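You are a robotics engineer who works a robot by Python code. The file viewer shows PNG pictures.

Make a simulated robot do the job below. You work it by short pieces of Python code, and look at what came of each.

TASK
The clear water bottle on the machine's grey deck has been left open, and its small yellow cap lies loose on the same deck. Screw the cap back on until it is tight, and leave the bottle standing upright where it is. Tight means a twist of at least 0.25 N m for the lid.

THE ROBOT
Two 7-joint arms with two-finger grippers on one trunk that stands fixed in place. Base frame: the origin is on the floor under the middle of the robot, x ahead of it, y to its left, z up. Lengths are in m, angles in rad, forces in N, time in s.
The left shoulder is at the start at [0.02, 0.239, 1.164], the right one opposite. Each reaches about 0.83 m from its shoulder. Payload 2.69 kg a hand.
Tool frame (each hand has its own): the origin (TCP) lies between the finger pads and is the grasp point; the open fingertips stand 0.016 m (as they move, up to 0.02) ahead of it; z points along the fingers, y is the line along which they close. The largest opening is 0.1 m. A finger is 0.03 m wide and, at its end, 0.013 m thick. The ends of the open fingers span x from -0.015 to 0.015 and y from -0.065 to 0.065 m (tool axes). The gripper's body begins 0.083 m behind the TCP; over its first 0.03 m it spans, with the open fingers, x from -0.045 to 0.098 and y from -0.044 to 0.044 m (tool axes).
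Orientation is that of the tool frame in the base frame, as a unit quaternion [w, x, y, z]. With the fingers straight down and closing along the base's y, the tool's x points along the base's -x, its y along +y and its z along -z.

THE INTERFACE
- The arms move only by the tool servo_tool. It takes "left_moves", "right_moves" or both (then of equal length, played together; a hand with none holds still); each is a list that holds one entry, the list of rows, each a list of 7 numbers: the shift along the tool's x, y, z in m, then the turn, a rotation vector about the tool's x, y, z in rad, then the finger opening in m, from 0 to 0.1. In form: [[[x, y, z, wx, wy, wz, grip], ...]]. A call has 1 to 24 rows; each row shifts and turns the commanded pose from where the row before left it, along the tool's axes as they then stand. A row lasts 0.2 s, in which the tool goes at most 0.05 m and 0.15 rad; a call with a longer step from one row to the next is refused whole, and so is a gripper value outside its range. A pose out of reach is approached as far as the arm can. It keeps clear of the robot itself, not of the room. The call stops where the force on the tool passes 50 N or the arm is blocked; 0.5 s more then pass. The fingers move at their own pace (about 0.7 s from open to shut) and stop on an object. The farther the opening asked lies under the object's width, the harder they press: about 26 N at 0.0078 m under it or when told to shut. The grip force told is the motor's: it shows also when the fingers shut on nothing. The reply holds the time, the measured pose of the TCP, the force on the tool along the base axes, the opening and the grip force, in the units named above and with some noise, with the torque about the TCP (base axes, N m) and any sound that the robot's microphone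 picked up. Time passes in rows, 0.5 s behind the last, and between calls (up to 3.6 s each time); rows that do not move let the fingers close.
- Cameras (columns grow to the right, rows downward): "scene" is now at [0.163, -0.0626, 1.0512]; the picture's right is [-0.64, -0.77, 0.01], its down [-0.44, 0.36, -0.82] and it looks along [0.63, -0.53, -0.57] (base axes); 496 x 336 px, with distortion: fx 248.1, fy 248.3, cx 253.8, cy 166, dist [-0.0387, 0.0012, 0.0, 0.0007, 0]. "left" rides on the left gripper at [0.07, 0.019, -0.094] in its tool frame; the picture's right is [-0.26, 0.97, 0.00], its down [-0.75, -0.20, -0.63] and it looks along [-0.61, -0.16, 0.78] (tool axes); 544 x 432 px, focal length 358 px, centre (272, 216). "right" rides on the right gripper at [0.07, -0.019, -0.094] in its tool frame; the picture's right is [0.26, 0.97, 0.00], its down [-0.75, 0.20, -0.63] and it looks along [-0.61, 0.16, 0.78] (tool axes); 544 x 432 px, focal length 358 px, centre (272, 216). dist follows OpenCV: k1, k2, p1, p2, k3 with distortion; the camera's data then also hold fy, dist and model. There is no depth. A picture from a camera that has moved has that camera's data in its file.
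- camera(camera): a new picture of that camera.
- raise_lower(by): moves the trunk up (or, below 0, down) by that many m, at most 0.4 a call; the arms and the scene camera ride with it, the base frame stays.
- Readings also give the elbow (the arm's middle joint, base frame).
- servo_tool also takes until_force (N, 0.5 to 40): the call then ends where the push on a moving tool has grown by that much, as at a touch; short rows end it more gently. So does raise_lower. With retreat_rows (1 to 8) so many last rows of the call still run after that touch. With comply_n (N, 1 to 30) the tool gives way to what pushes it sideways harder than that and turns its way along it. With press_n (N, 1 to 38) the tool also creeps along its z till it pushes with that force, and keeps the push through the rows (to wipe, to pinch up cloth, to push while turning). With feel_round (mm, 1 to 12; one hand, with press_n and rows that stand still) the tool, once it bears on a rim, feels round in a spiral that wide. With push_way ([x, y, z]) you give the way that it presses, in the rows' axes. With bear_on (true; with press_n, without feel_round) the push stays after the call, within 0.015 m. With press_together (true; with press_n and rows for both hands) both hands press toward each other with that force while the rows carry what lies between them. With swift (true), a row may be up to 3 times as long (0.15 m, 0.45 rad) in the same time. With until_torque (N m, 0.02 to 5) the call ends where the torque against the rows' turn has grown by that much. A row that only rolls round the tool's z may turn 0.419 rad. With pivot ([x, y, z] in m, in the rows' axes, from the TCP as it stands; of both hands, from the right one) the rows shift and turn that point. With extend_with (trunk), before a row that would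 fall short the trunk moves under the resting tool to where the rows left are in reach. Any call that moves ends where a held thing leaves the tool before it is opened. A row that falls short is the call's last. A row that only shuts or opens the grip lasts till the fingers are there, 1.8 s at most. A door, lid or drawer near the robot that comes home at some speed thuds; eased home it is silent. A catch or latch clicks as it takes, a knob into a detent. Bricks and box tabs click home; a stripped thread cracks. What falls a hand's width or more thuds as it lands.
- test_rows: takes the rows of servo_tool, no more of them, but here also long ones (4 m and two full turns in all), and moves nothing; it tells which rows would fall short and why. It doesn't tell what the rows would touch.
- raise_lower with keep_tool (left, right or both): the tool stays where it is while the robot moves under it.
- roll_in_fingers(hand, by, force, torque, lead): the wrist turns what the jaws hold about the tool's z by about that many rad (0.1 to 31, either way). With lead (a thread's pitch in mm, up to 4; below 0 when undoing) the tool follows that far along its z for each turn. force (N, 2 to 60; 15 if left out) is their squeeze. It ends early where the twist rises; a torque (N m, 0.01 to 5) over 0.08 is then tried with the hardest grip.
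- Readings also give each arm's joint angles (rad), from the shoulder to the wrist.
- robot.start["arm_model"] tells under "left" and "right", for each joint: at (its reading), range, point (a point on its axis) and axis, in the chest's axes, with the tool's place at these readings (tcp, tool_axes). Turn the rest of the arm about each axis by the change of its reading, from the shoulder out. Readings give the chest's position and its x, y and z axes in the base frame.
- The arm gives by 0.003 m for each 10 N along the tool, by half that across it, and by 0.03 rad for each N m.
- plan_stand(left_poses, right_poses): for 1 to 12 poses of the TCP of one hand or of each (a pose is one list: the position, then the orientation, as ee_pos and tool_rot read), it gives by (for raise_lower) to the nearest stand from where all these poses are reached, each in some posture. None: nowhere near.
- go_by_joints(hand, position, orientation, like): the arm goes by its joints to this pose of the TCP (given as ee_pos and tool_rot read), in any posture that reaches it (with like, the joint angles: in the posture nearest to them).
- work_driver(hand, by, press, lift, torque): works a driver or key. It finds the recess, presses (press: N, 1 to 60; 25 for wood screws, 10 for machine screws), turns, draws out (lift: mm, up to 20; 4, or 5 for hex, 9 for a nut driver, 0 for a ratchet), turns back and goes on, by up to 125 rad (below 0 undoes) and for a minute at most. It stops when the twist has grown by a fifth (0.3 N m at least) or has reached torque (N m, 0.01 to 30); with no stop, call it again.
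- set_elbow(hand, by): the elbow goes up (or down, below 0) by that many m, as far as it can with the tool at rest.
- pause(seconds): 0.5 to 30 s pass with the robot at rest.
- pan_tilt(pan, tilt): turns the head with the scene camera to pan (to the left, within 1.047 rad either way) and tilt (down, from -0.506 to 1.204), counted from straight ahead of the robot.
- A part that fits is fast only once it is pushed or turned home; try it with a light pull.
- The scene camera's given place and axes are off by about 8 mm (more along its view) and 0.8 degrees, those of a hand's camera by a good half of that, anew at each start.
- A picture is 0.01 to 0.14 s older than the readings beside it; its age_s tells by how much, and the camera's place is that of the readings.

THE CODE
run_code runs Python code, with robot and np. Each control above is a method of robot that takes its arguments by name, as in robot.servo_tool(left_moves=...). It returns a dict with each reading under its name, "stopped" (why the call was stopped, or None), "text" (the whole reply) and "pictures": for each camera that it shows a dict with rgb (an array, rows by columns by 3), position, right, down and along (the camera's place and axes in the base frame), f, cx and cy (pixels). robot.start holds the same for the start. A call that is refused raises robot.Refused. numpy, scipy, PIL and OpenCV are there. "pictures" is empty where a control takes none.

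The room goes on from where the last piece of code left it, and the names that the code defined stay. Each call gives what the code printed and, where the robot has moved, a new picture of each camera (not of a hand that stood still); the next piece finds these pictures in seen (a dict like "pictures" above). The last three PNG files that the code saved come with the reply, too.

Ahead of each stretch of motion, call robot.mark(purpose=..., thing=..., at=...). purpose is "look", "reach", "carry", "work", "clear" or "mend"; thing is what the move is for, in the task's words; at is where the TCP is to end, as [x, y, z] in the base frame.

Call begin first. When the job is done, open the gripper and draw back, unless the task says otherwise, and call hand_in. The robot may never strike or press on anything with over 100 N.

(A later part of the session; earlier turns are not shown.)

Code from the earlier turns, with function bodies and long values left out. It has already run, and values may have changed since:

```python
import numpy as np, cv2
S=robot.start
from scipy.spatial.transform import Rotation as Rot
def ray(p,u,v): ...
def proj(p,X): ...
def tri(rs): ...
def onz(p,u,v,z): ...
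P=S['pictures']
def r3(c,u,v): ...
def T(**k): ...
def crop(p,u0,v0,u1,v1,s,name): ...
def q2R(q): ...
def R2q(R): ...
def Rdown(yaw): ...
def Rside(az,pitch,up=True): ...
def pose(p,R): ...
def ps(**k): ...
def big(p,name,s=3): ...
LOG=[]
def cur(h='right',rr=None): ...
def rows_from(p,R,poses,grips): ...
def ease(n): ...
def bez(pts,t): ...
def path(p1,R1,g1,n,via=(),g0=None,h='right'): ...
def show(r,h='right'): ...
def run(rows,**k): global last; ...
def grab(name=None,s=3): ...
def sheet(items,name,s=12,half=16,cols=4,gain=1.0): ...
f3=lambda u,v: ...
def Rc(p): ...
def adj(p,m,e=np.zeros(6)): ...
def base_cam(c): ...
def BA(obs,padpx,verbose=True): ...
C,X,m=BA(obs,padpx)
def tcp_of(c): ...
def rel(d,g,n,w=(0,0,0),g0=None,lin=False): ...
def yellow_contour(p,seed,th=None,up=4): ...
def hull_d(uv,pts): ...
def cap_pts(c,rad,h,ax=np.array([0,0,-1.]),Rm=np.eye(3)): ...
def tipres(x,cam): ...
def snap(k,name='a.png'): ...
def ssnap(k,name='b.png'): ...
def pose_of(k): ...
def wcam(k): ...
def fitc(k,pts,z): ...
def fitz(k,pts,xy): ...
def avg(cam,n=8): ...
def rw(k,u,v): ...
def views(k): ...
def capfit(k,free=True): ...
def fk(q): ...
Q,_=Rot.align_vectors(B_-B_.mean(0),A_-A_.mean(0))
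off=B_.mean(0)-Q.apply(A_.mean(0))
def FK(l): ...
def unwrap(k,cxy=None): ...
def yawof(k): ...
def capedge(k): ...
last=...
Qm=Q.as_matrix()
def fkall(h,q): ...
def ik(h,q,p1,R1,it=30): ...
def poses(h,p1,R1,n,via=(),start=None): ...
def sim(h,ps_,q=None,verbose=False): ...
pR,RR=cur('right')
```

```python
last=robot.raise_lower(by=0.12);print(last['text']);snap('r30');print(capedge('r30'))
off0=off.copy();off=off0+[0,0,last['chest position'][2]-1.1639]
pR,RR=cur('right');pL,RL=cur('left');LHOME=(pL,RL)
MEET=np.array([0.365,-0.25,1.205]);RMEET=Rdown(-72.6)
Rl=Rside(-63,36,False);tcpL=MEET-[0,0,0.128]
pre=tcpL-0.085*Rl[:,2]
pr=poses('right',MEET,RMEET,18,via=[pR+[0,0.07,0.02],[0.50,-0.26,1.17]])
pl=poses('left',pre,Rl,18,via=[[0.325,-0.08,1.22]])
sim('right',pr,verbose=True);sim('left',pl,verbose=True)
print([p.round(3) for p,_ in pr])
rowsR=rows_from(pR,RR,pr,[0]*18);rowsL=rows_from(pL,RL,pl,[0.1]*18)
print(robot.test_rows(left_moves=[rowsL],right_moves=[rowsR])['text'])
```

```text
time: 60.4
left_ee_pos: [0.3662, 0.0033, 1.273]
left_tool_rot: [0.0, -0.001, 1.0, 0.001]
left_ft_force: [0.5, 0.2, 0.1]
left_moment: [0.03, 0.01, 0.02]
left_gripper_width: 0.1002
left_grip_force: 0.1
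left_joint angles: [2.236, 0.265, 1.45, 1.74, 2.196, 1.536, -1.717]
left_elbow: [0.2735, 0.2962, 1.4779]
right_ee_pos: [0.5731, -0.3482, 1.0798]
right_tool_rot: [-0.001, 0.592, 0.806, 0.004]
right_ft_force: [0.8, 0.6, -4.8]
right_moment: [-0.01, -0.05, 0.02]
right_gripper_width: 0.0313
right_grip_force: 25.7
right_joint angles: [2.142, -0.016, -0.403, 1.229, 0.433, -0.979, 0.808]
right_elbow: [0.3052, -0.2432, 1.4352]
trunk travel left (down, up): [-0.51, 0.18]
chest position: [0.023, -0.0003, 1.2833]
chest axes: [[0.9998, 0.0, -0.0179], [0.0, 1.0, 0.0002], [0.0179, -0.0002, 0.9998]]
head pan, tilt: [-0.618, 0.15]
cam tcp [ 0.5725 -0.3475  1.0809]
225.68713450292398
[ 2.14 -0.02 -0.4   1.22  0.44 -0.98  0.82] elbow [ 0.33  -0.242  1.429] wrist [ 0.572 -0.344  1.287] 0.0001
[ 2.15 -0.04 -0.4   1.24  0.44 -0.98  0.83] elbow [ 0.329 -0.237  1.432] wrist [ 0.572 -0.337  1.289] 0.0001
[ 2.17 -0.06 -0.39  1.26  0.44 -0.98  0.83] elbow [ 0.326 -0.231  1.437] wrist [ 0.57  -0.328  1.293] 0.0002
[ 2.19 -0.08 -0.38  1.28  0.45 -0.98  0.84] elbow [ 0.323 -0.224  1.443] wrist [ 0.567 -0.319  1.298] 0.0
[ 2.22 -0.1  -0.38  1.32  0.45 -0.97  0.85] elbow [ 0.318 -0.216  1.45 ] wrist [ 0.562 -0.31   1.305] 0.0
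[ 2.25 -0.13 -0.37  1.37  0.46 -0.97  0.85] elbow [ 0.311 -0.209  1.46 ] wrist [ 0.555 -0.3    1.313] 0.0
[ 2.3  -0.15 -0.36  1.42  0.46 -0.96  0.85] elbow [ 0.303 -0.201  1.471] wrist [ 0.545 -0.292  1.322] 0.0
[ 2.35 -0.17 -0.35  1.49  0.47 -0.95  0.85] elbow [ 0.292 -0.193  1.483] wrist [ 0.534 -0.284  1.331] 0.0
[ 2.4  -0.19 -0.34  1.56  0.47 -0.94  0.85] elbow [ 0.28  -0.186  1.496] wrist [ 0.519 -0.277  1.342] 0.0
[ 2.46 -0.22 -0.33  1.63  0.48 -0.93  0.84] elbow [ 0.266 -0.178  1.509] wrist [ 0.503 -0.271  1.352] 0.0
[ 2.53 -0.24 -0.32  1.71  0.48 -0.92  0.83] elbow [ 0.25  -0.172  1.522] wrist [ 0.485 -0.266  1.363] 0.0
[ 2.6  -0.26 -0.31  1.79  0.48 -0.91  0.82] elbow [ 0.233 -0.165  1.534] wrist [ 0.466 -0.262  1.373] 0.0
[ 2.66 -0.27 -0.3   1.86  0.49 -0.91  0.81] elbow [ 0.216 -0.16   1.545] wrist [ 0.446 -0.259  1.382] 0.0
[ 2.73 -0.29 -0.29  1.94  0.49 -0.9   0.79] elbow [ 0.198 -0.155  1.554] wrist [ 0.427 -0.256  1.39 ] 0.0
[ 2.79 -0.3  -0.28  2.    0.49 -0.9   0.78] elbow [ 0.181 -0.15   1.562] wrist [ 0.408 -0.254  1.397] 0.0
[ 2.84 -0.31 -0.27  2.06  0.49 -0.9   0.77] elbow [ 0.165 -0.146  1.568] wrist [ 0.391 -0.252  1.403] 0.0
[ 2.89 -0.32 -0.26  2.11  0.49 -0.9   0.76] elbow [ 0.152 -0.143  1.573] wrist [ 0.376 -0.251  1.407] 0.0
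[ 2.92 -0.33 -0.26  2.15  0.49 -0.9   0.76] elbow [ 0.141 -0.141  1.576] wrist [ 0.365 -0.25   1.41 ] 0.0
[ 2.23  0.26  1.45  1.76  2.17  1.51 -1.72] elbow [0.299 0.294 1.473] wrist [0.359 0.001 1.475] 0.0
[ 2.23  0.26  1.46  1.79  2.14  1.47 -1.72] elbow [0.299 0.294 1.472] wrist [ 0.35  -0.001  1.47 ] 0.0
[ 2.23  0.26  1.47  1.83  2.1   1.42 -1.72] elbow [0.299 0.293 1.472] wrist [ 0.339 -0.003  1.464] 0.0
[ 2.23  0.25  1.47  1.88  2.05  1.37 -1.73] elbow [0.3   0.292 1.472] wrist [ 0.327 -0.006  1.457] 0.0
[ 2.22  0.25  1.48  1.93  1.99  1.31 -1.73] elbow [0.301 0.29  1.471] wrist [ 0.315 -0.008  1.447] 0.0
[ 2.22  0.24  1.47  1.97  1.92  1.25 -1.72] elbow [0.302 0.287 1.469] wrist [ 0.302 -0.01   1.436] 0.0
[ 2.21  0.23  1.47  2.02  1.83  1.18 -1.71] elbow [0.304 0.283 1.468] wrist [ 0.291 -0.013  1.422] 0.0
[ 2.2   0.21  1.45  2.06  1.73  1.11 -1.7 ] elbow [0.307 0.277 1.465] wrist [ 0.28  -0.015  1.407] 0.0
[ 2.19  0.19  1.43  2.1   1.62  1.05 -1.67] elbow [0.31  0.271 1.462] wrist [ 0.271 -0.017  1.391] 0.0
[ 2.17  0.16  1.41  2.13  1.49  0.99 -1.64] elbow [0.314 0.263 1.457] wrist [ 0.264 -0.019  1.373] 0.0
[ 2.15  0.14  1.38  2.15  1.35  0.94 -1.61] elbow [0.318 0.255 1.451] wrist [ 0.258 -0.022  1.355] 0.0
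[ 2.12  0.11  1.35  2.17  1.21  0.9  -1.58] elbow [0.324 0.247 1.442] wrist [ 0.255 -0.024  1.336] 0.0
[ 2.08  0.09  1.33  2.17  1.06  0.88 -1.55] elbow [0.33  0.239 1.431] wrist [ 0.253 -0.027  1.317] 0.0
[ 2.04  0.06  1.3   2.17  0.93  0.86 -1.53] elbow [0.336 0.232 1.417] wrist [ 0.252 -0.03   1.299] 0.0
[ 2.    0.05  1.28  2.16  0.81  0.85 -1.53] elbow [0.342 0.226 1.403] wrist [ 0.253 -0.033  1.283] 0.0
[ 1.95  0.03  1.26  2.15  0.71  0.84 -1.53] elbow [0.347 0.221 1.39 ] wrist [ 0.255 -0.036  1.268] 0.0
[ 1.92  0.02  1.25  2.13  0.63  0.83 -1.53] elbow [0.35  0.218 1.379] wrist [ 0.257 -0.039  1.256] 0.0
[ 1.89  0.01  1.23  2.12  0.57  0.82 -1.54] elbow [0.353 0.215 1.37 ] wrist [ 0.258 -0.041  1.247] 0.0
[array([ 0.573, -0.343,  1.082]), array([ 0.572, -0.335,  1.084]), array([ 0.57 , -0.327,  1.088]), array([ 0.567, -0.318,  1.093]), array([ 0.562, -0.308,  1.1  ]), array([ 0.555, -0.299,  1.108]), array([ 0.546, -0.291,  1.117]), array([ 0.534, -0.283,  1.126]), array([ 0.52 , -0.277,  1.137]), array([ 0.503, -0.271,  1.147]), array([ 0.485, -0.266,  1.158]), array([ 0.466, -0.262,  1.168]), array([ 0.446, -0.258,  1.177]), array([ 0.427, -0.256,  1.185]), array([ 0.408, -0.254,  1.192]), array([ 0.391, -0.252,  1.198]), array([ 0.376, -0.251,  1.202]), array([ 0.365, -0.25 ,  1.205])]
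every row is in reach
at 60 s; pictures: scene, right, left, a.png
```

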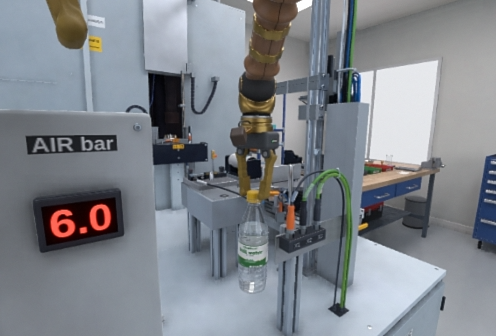

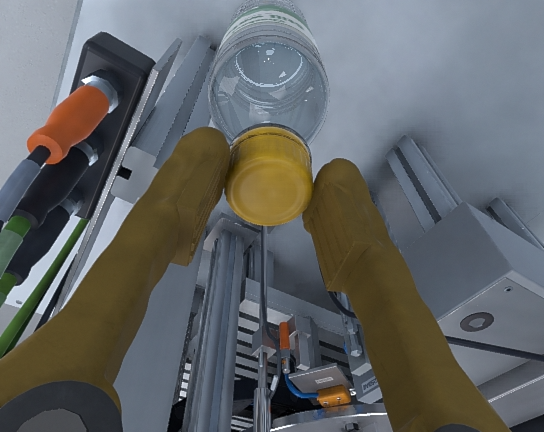

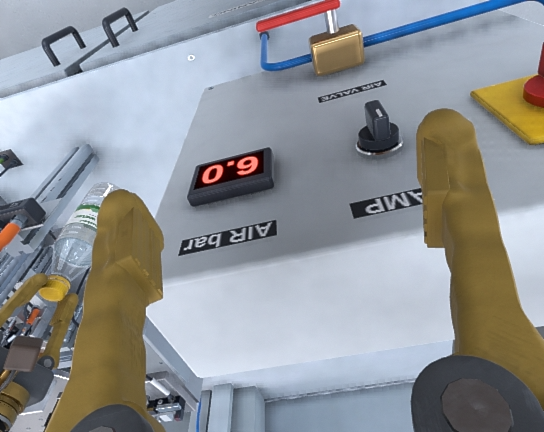

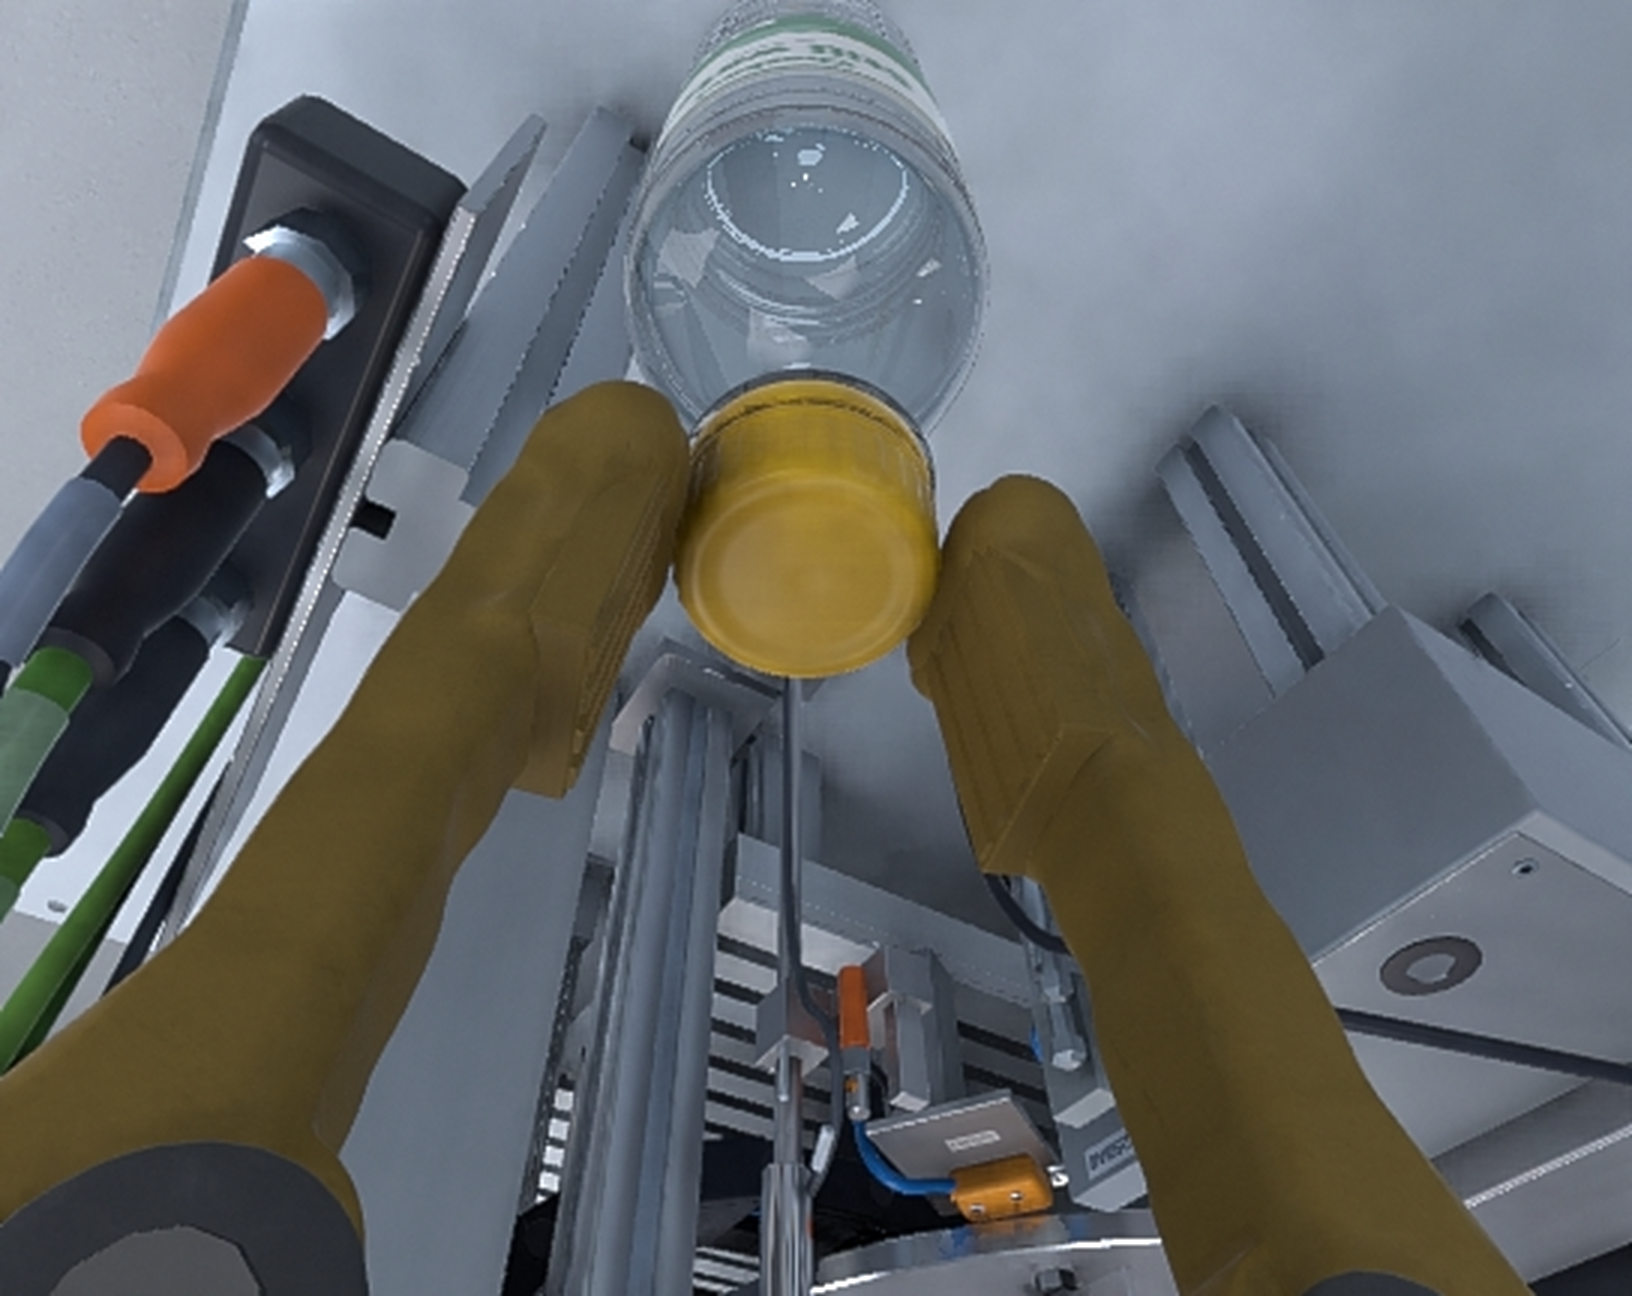

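```python
MEET=np.array([0.385,-0.255,1.205])
Rl=Rside(-68,36,False);tcpL=MEET-[0,0,0.128];pre=tcpL-0.085*Rl[:,2]
pr=poses('right',MEET,RMEET,18,via=[pR+[0,0.07,0.02],[0.51,-0.26,1.17]])
pl=poses('left',pre,Rl,18,via=[[0.335,-0.09,1.22]])
rowsR=rows_from(pR,RR,pr,[0]*18);rowsL=rows_from(pL,RL,pl,[0.1]*18)
tips=np.array([[x,y,z] for x in(-.015,.015) for y in(-.065,.065) for z in(0.02,-0.02)])
print('max finger x',[(round(float((p+tips@R.T)[:,0].max()),3)) for p,R in pl])
t=robot.test_rows(left_moves=[rowsL],right_moves=[rowsR]);print(t['text'])
def run2(L,R_,**k):
    global last
    a={}
    if L is not None:a['left_moves']=[L]
    if R_ is not None:a['right_moves']=[R_]
    last=robot.servo_tool(**a,**k);LOG.append(last);print(last['text']);return last
if 'every' in t['text']:
    robot.mark(purpose="carry",thing="water bottle",at=[float(v) for v in MEET])
    r=run2(rowsL,rowsR);snap('r31',None);print(capedge('r31'));ssnap('scene31');P['l31']=avg('left',2);big(P['l31'],'c.png')
```

```text
max finger x [0.382, 0.383, 0.384, 0.386, 0.389, 0.392, 0.395, 0.399, 0.402, 0.406, 0.41, 0.414, 0.417, 0.42, 0.423, 0.426, 0.427, 0.429]
every row is in reach
time: 65.3
left_ee_pos: [0.3573, -0.1916, 1.1288]
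left_tool_rot: [0.377, 0.499, 0.737, -0.256]
left_ft_force: [-0.6, -0.8, 0.1]
left_moment: [0.0, 0.0, 0.02]
left_gripper_width: 0.1002
left_grip_force: 0.1
left_joint angles: [1.784, 0.094, 1.299, 2.037, 0.672, 0.703, -1.836]
left_elbow: [0.3398, 0.241, 1.345]
right_ee_pos: [0.3839, -0.2522, 1.2073]
right_tool_rot: [0.004, 0.592, 0.806, 0.0]
right_ft_force: [-0.2, 0.6, -4.4]
right_moment: [-0.03, -0.01, 0.0]
right_gripper_width: 0.0313
right_grip_force: 25.9
right_joint angles: [2.906, -0.227, -0.197, 2.086, 0.344, -0.869, 0.902]
right_elbow: [0.1231, -0.1712, 1.5831]
left joints allow a turn about the tool's z of: [2.618, -4.014]
right joints allow a turn about the tool's z of: [0.524, -5.236]
trunk travel left (down, up): [-0.51, 0.18]
chest position: [0.0228, 0.0005, 1.2833]
chest axes: [[0.9998, 0.0, -0.0174], [0.0, 1.0, 0.0002], [0.0174, -0.0002, 0.9998]]
head pan, tilt: [-0.618, 0.15]
cam tcp [ 0.3841 -0.252   1.2083]
226.19117647058823
at 65 s; pictures: scene, right, left, b.png, c.png
```

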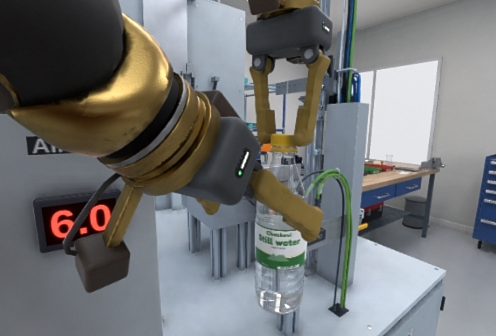

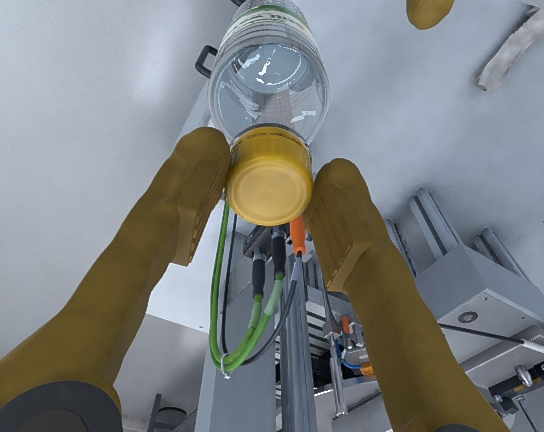

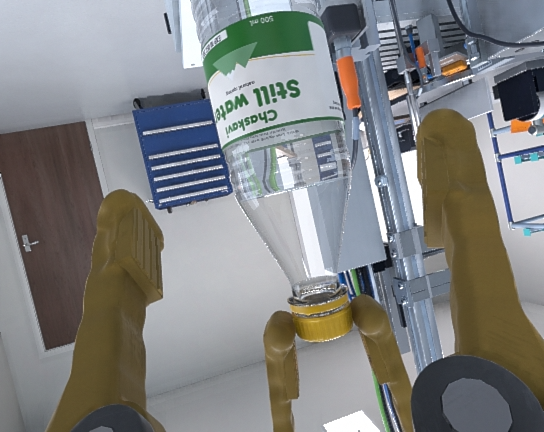

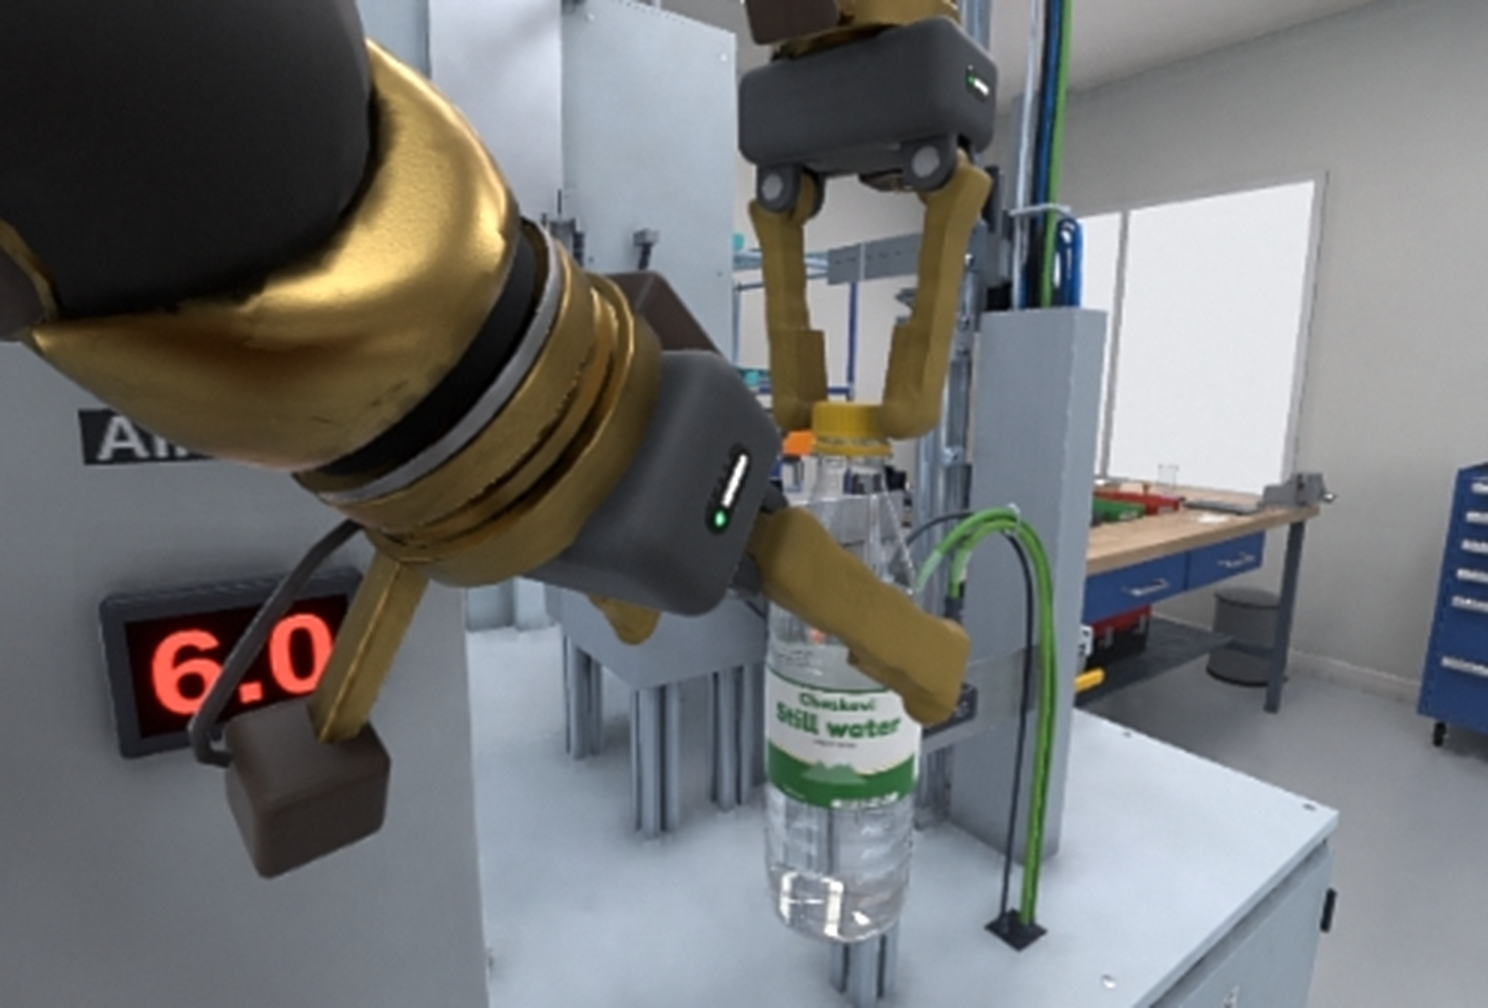

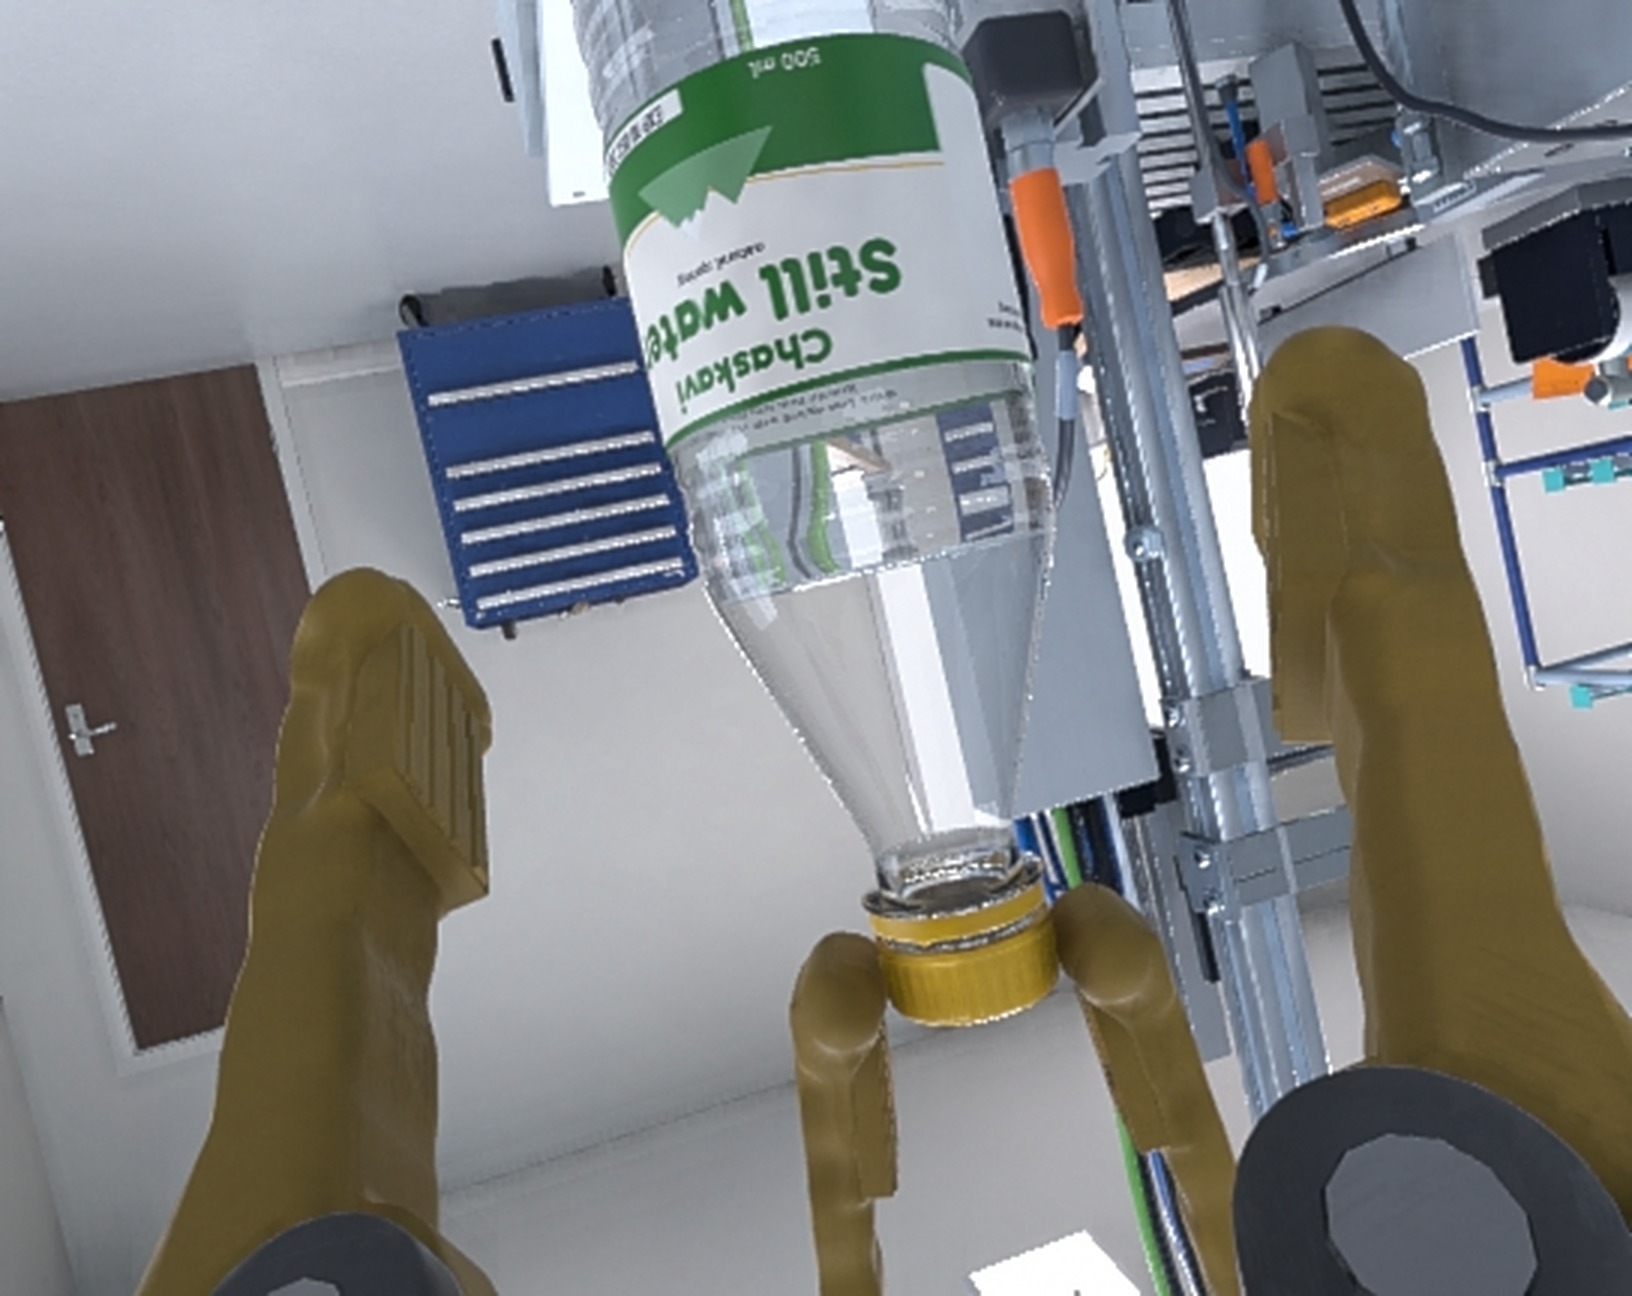

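```python
lc=dict(P['l31']);lc['cx'],lc['cy']=271.5,215.5;lc=adj(lc,m[1])
pL,RL=cur('left');pR,RR=cur('right')
n=np.array([np.cos(np.radians(-68)),np.sin(np.radians(-68)),0])
def onplane(u,v):
    o,d=ray(lc,*f3(u,v));return o+d*((pR-o)@n)/(d@n)
for a,b in [((610,190),(968,65)),((668,450),(1033,360)),((882,975),(1056,945))]:
    A1,B1=onplane(*a),onplane(*b);c=(A1+B1)/2
    d1,d2=[(v-lc['position'])[:2] for v in(A1,B1)];an=np.arccos(d1@d2/np.linalg.norm(d1)/np.linalg.norm(d2))
    print(c,'dia',2*np.linalg.norm((c-lc['position'])[:2])*np.sin(an/2),'in left tool',RL.T@(c-pL))
print(RL.T@(np.array([*pR[:2],1.076])-pL),RL[:,1],RR[:,2])
goal=np.array([pR[0]+0.0005,pR[1]-0.001,1.076])
rowsL=rows_from(pL,RL,poses('left',goal,RL,6),[0.1,0.1,0.097,0.092,0.086,0.08])
print(robot.test_rows(left_moves=[rowsL+[[0]*6+[0.056]]*8],right_moves=[[[0]*7]*6+[[0,0,0,0,0,0.1,0]]*8])['text'])
```

```text
[ 0.3831 -0.2525  1.0468] dia 0.06305444316714753 in left tool [0.0279 0.0015 0.1016]
[ 0.3833 -0.2524  1.0948] dia 0.06353567309668774 in left tool [-0.0111  0.0016  0.0735]
[ 0.3836 -0.2523  1.1937] dia 0.0307626313494078 in left tool [-0.0913  0.0018  0.0157]
[0.0042 0.0023 0.0845] [ 0.9287  0.3708 -0.0011] [ 0.0064 -0.0047 -1.    ]
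every row is in reach
at 65 s; pictures: scene
```

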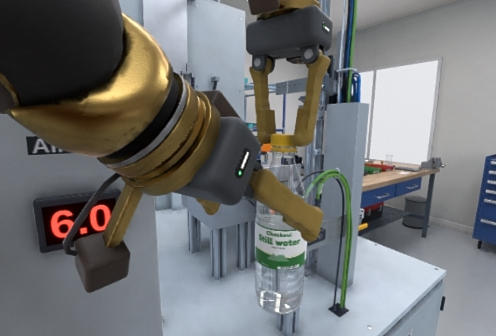

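```python
goal=np.array([0.3835,-0.2528,1.075])
robot.mark(purpose="reach",thing="water bottle",at=[float(v) for v in goal])
rowsL=rows_from(pL,RL,poses('left',goal,RL,6),[0.1,0.1,0.097,0.092,0.086,0.08])
r=run2(rowsL,None);snap('r32','a.png');print(capedge('r32'));ssnap('scene32');P['l32']=avg('left',2);big(P['l32'],'c.png')
pL,RL=cur('left');print(RL.T@(goal-pL))
```

```text
time: 66.9
left_ee_pos: [0.3835, -0.251, 1.0753]
left_tool_rot: [0.376, 0.499, 0.738, -0.255]
left_ft_force: [0.4, 0.1, 0.7]
left_moment: [-0.02, 0.0, -0.02]
left_gripper_width: 0.0797
left_grip_force: 0.1
left_joint angles: [1.655, -0.086, 1.243, 1.744, 0.625, 0.621, -1.885]
left_elbow: [0.3386, 0.1836, 1.3005]
right_ee_pos: [0.3841, -0.2522, 1.2073]
right_tool_rot: [0.004, 0.592, 0.806, 0.0]
right_ft_force: [-0.5, -0.4, -3.2]
right_moment: [-0.01, 0.01, -0.01]
right_gripper_width: 0.0313
right_grip_force: 26.4
right_joint angles: [2.906, -0.225, -0.197, 2.087, 0.344, -0.866, 0.902]
right_elbow: [0.1218, -0.1711, 1.586]
left joints allow a turn about the tool's z of: [1.571, -3.142]
trunk travel left (down, up): [-0.51, 0.18]
chest position: [0.0224, -0.0007, 1.2844]
chest axes: [[0.9998, 0.0, -0.0175], [0.0, 1.0, 0.0001], [0.0175, -0.0001, 0.9998]]
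head pan, tilt: [-0.618, 0.15]
cam tcp [ 0.3842 -0.252   1.2083]
226.12033195020746
[-0.0007 -0.0007  0.0015]
at 67 s; pictures: scene, left, a.png, b.png, c.png
```

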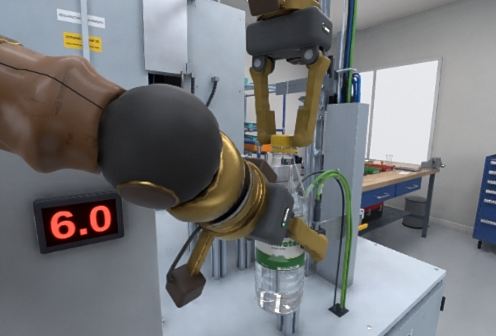

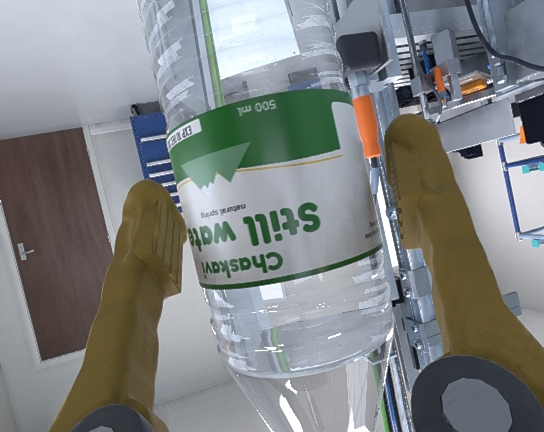

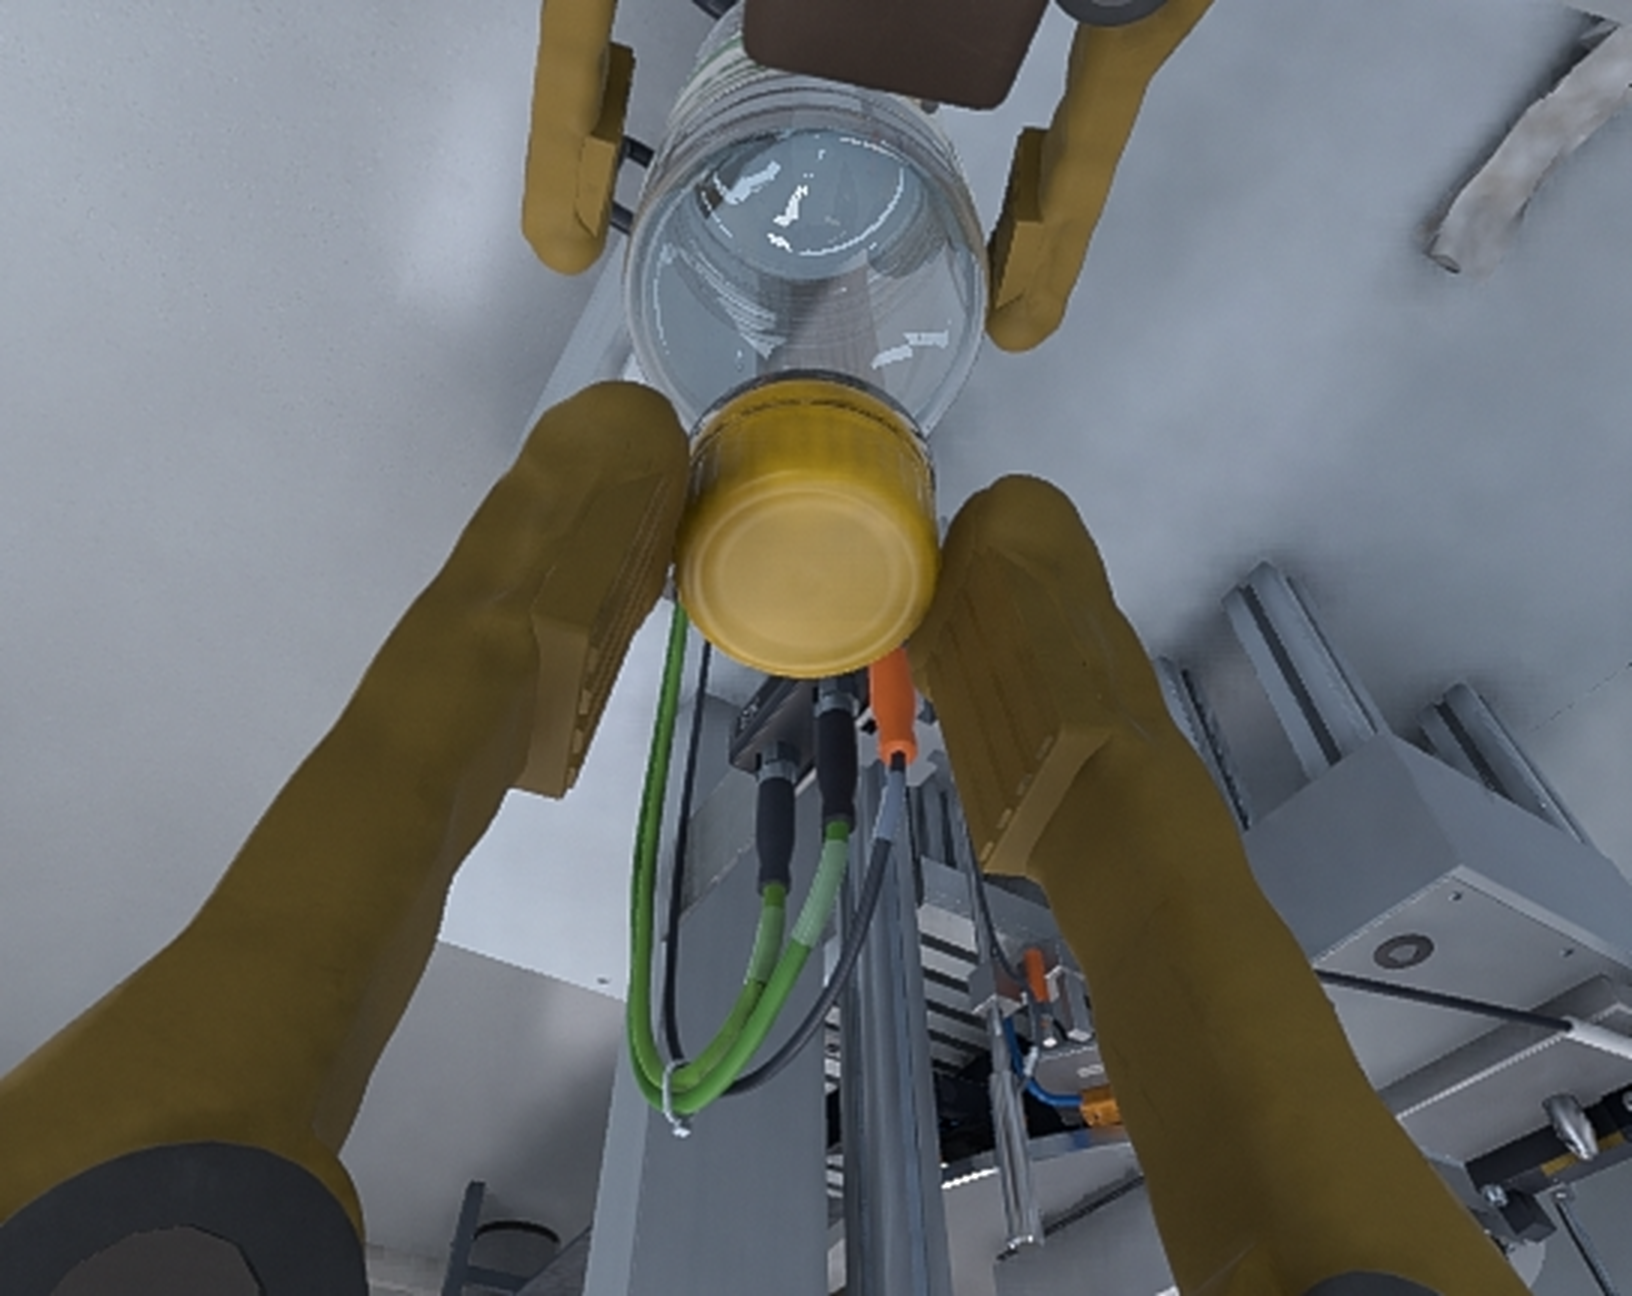

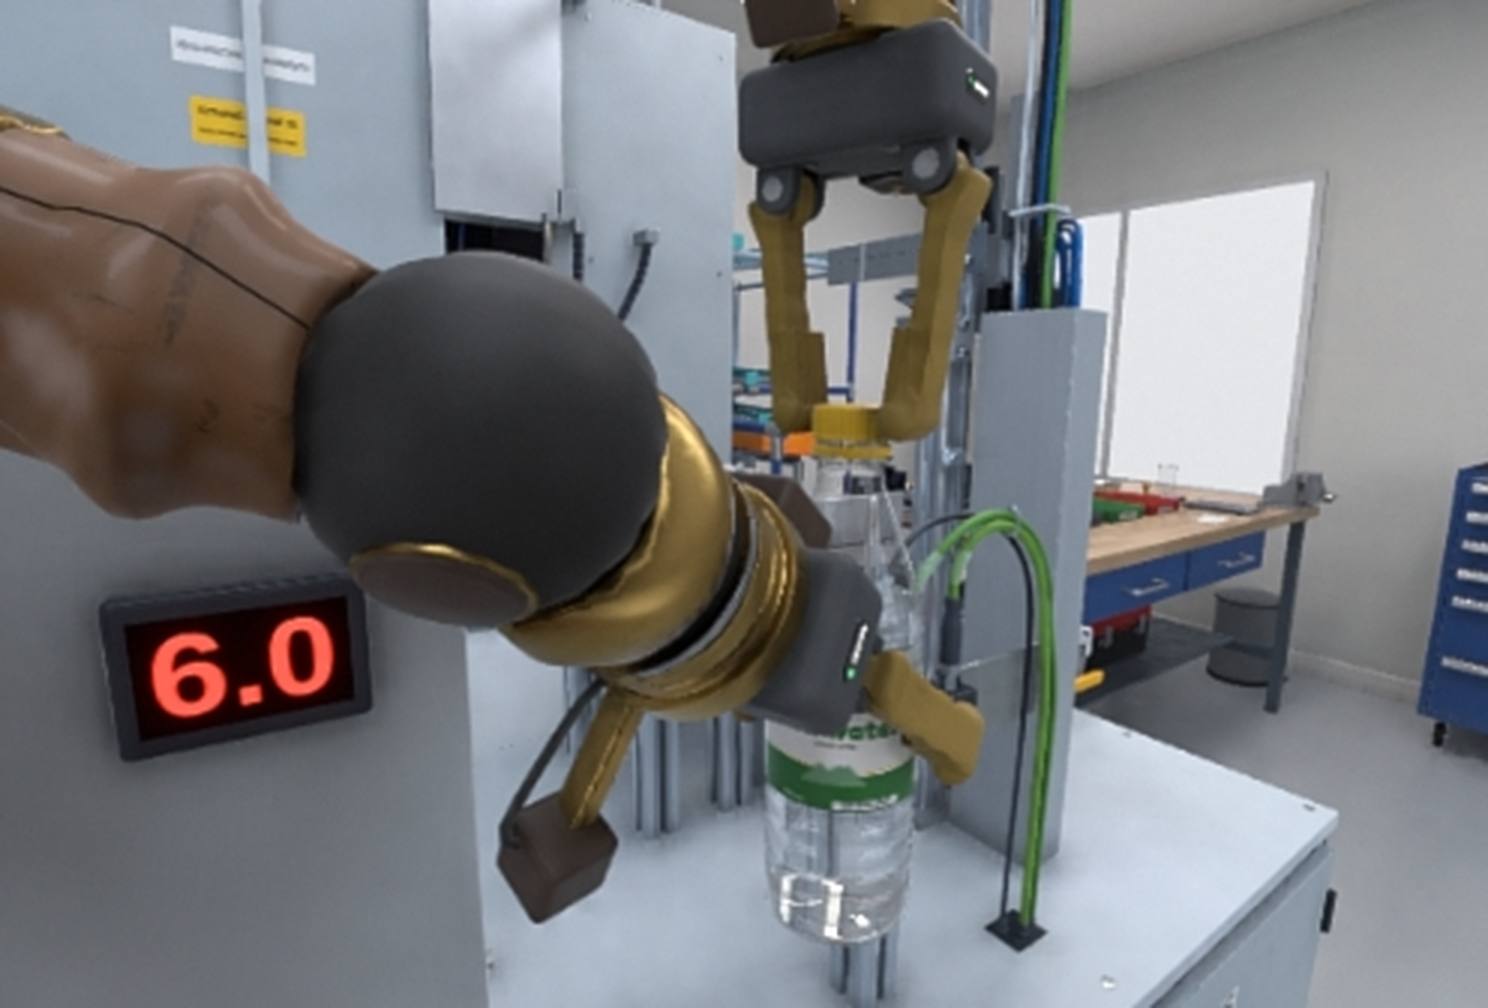

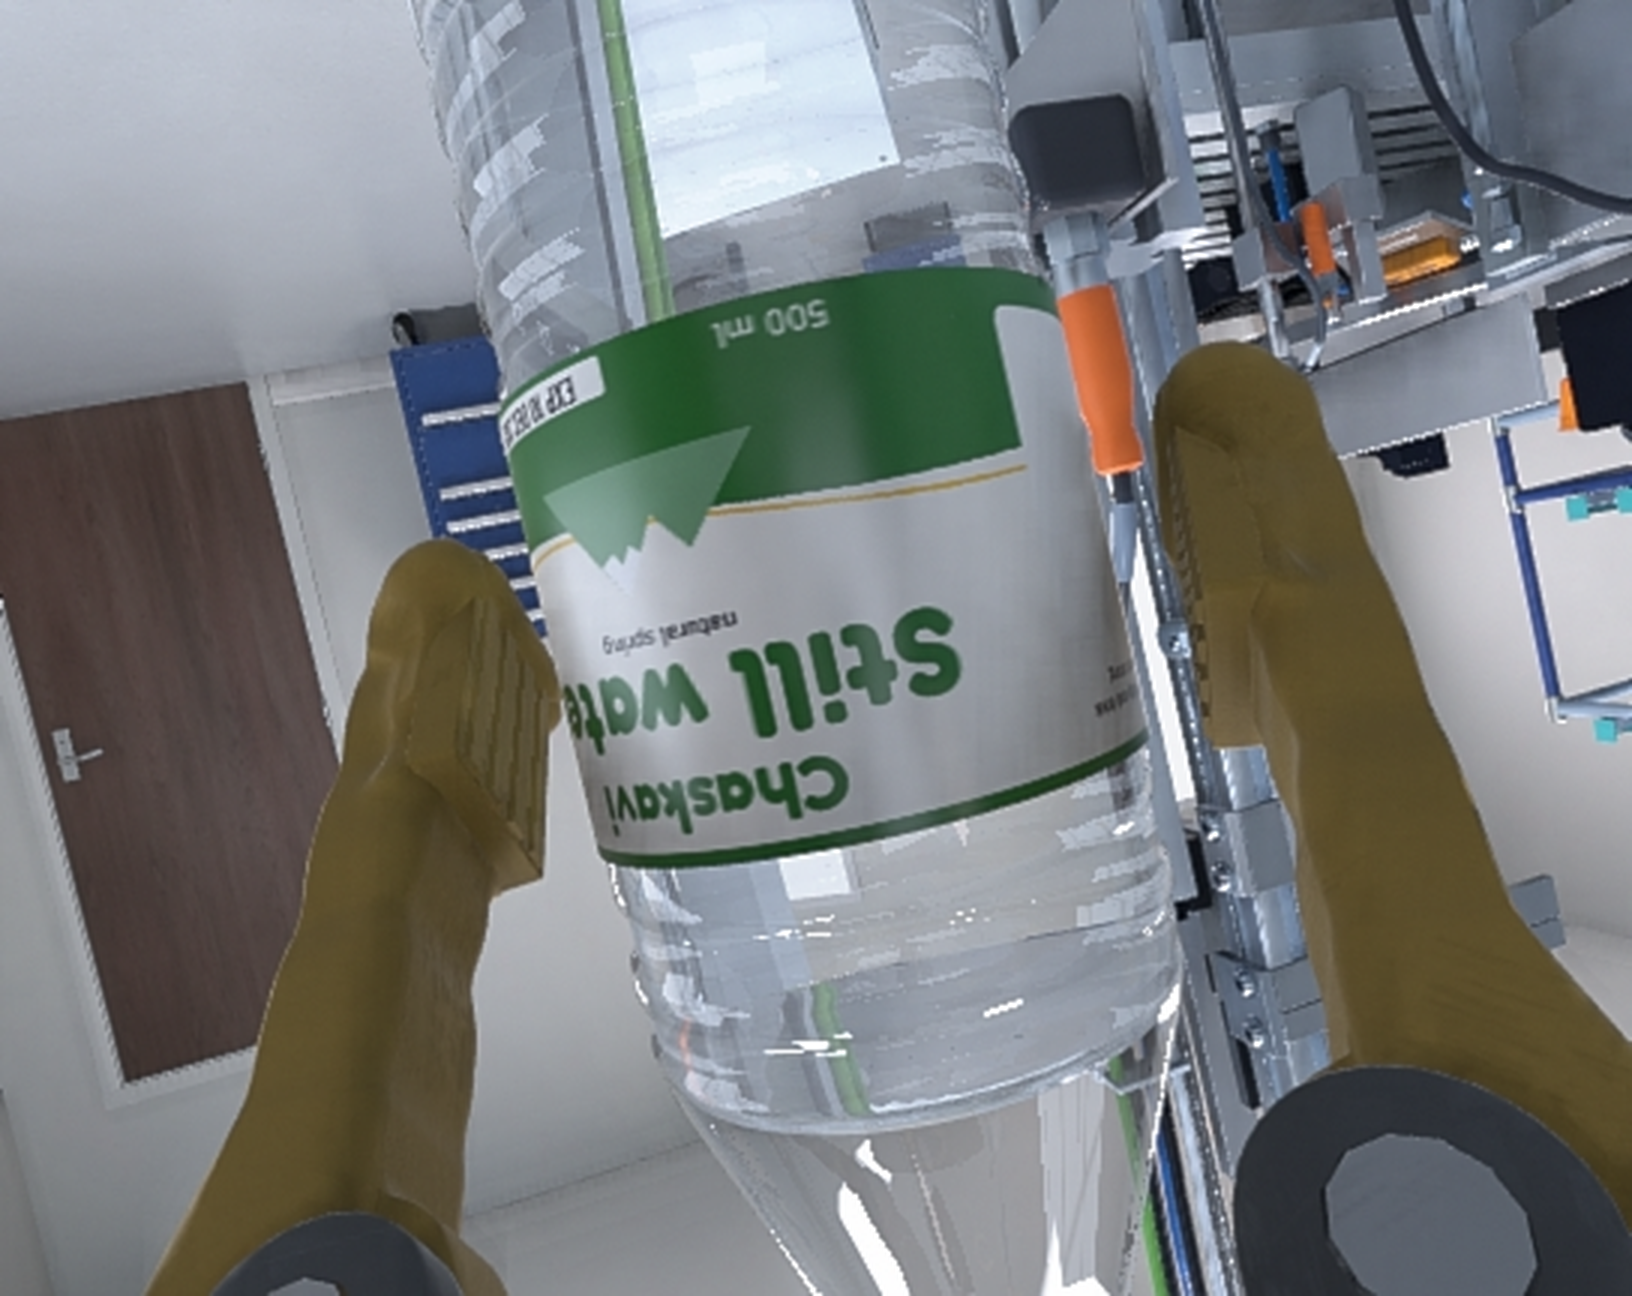

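```python
r=run2([[-0.0005,-0.0005,0.0015,0,0,0,0.072],[0]*6+[0.065],[0]*6+[0.058],[0]*6+[0.058]],None)
P['l33']=avg('left',2);snap('r33',None)
if 14<r['left_grip_force']:
    robot.mark(purpose="work",thing="yellow cap",at=[float(v) for v in r['right_ee_pos']])
    r=run2(None,[[0,0,0,0,0,0.04,0]]*3,until_torque=0.42)
    P['l34']=avg('left',2);snap('r34',None);print(capedge('r33'),capedge('r34'))
```

```text
time: 69.1
left_ee_pos: [0.3838, -0.2511, 1.0743]
left_tool_rot: [0.378, 0.5, 0.737, -0.252]
left_ft_force: [-2.3, -0.6, 0.7]
left_mean force: [-1.09, -0.24, 0.08]
left_moment: [0.07, -0.15, 0.03]
left_gripper_width: 0.0614
left_grip_force: 9.4
left_joint angles: [1.653, -0.093, 1.241, 1.737, 0.62, 0.623, -1.881]
left_elbow: [0.3347, 0.1802, 1.2985]
right_ee_pos: [0.384, -0.2523, 1.2072]
right_tool_rot: [0.003, 0.593, 0.805, -0.001]
right_ft_force: [1.2, 1.6, -4.5]
right_mean force: [0.8, 0.41, -3.77]
right_moment: [0.06, -0.05, -0.06]
right_gripper_width: 0.0313
right_grip_force: 25.9
right_joint angles: [2.906, -0.225, -0.197, 2.087, 0.344, -0.864, 0.902]
right_elbow: [0.1218, -0.1711, 1.586]
left joints allow a turn about the tool's z of: [1.396, -3.142]
trunk travel left (down, up): [-0.51, 0.18]
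chest position: [0.0223, -0.0008, 1.2844]
chest axes: [[0.9998, 0.0, -0.0175], [0.0, 1.0, 0.0002], [0.0175, -0.0002, 0.9998]]
head pan, tilt: [-0.618, 0.15]
cam tcp [ 0.3841 -0.2522  1.2083]
at 69 s; pictures: scene, left
```

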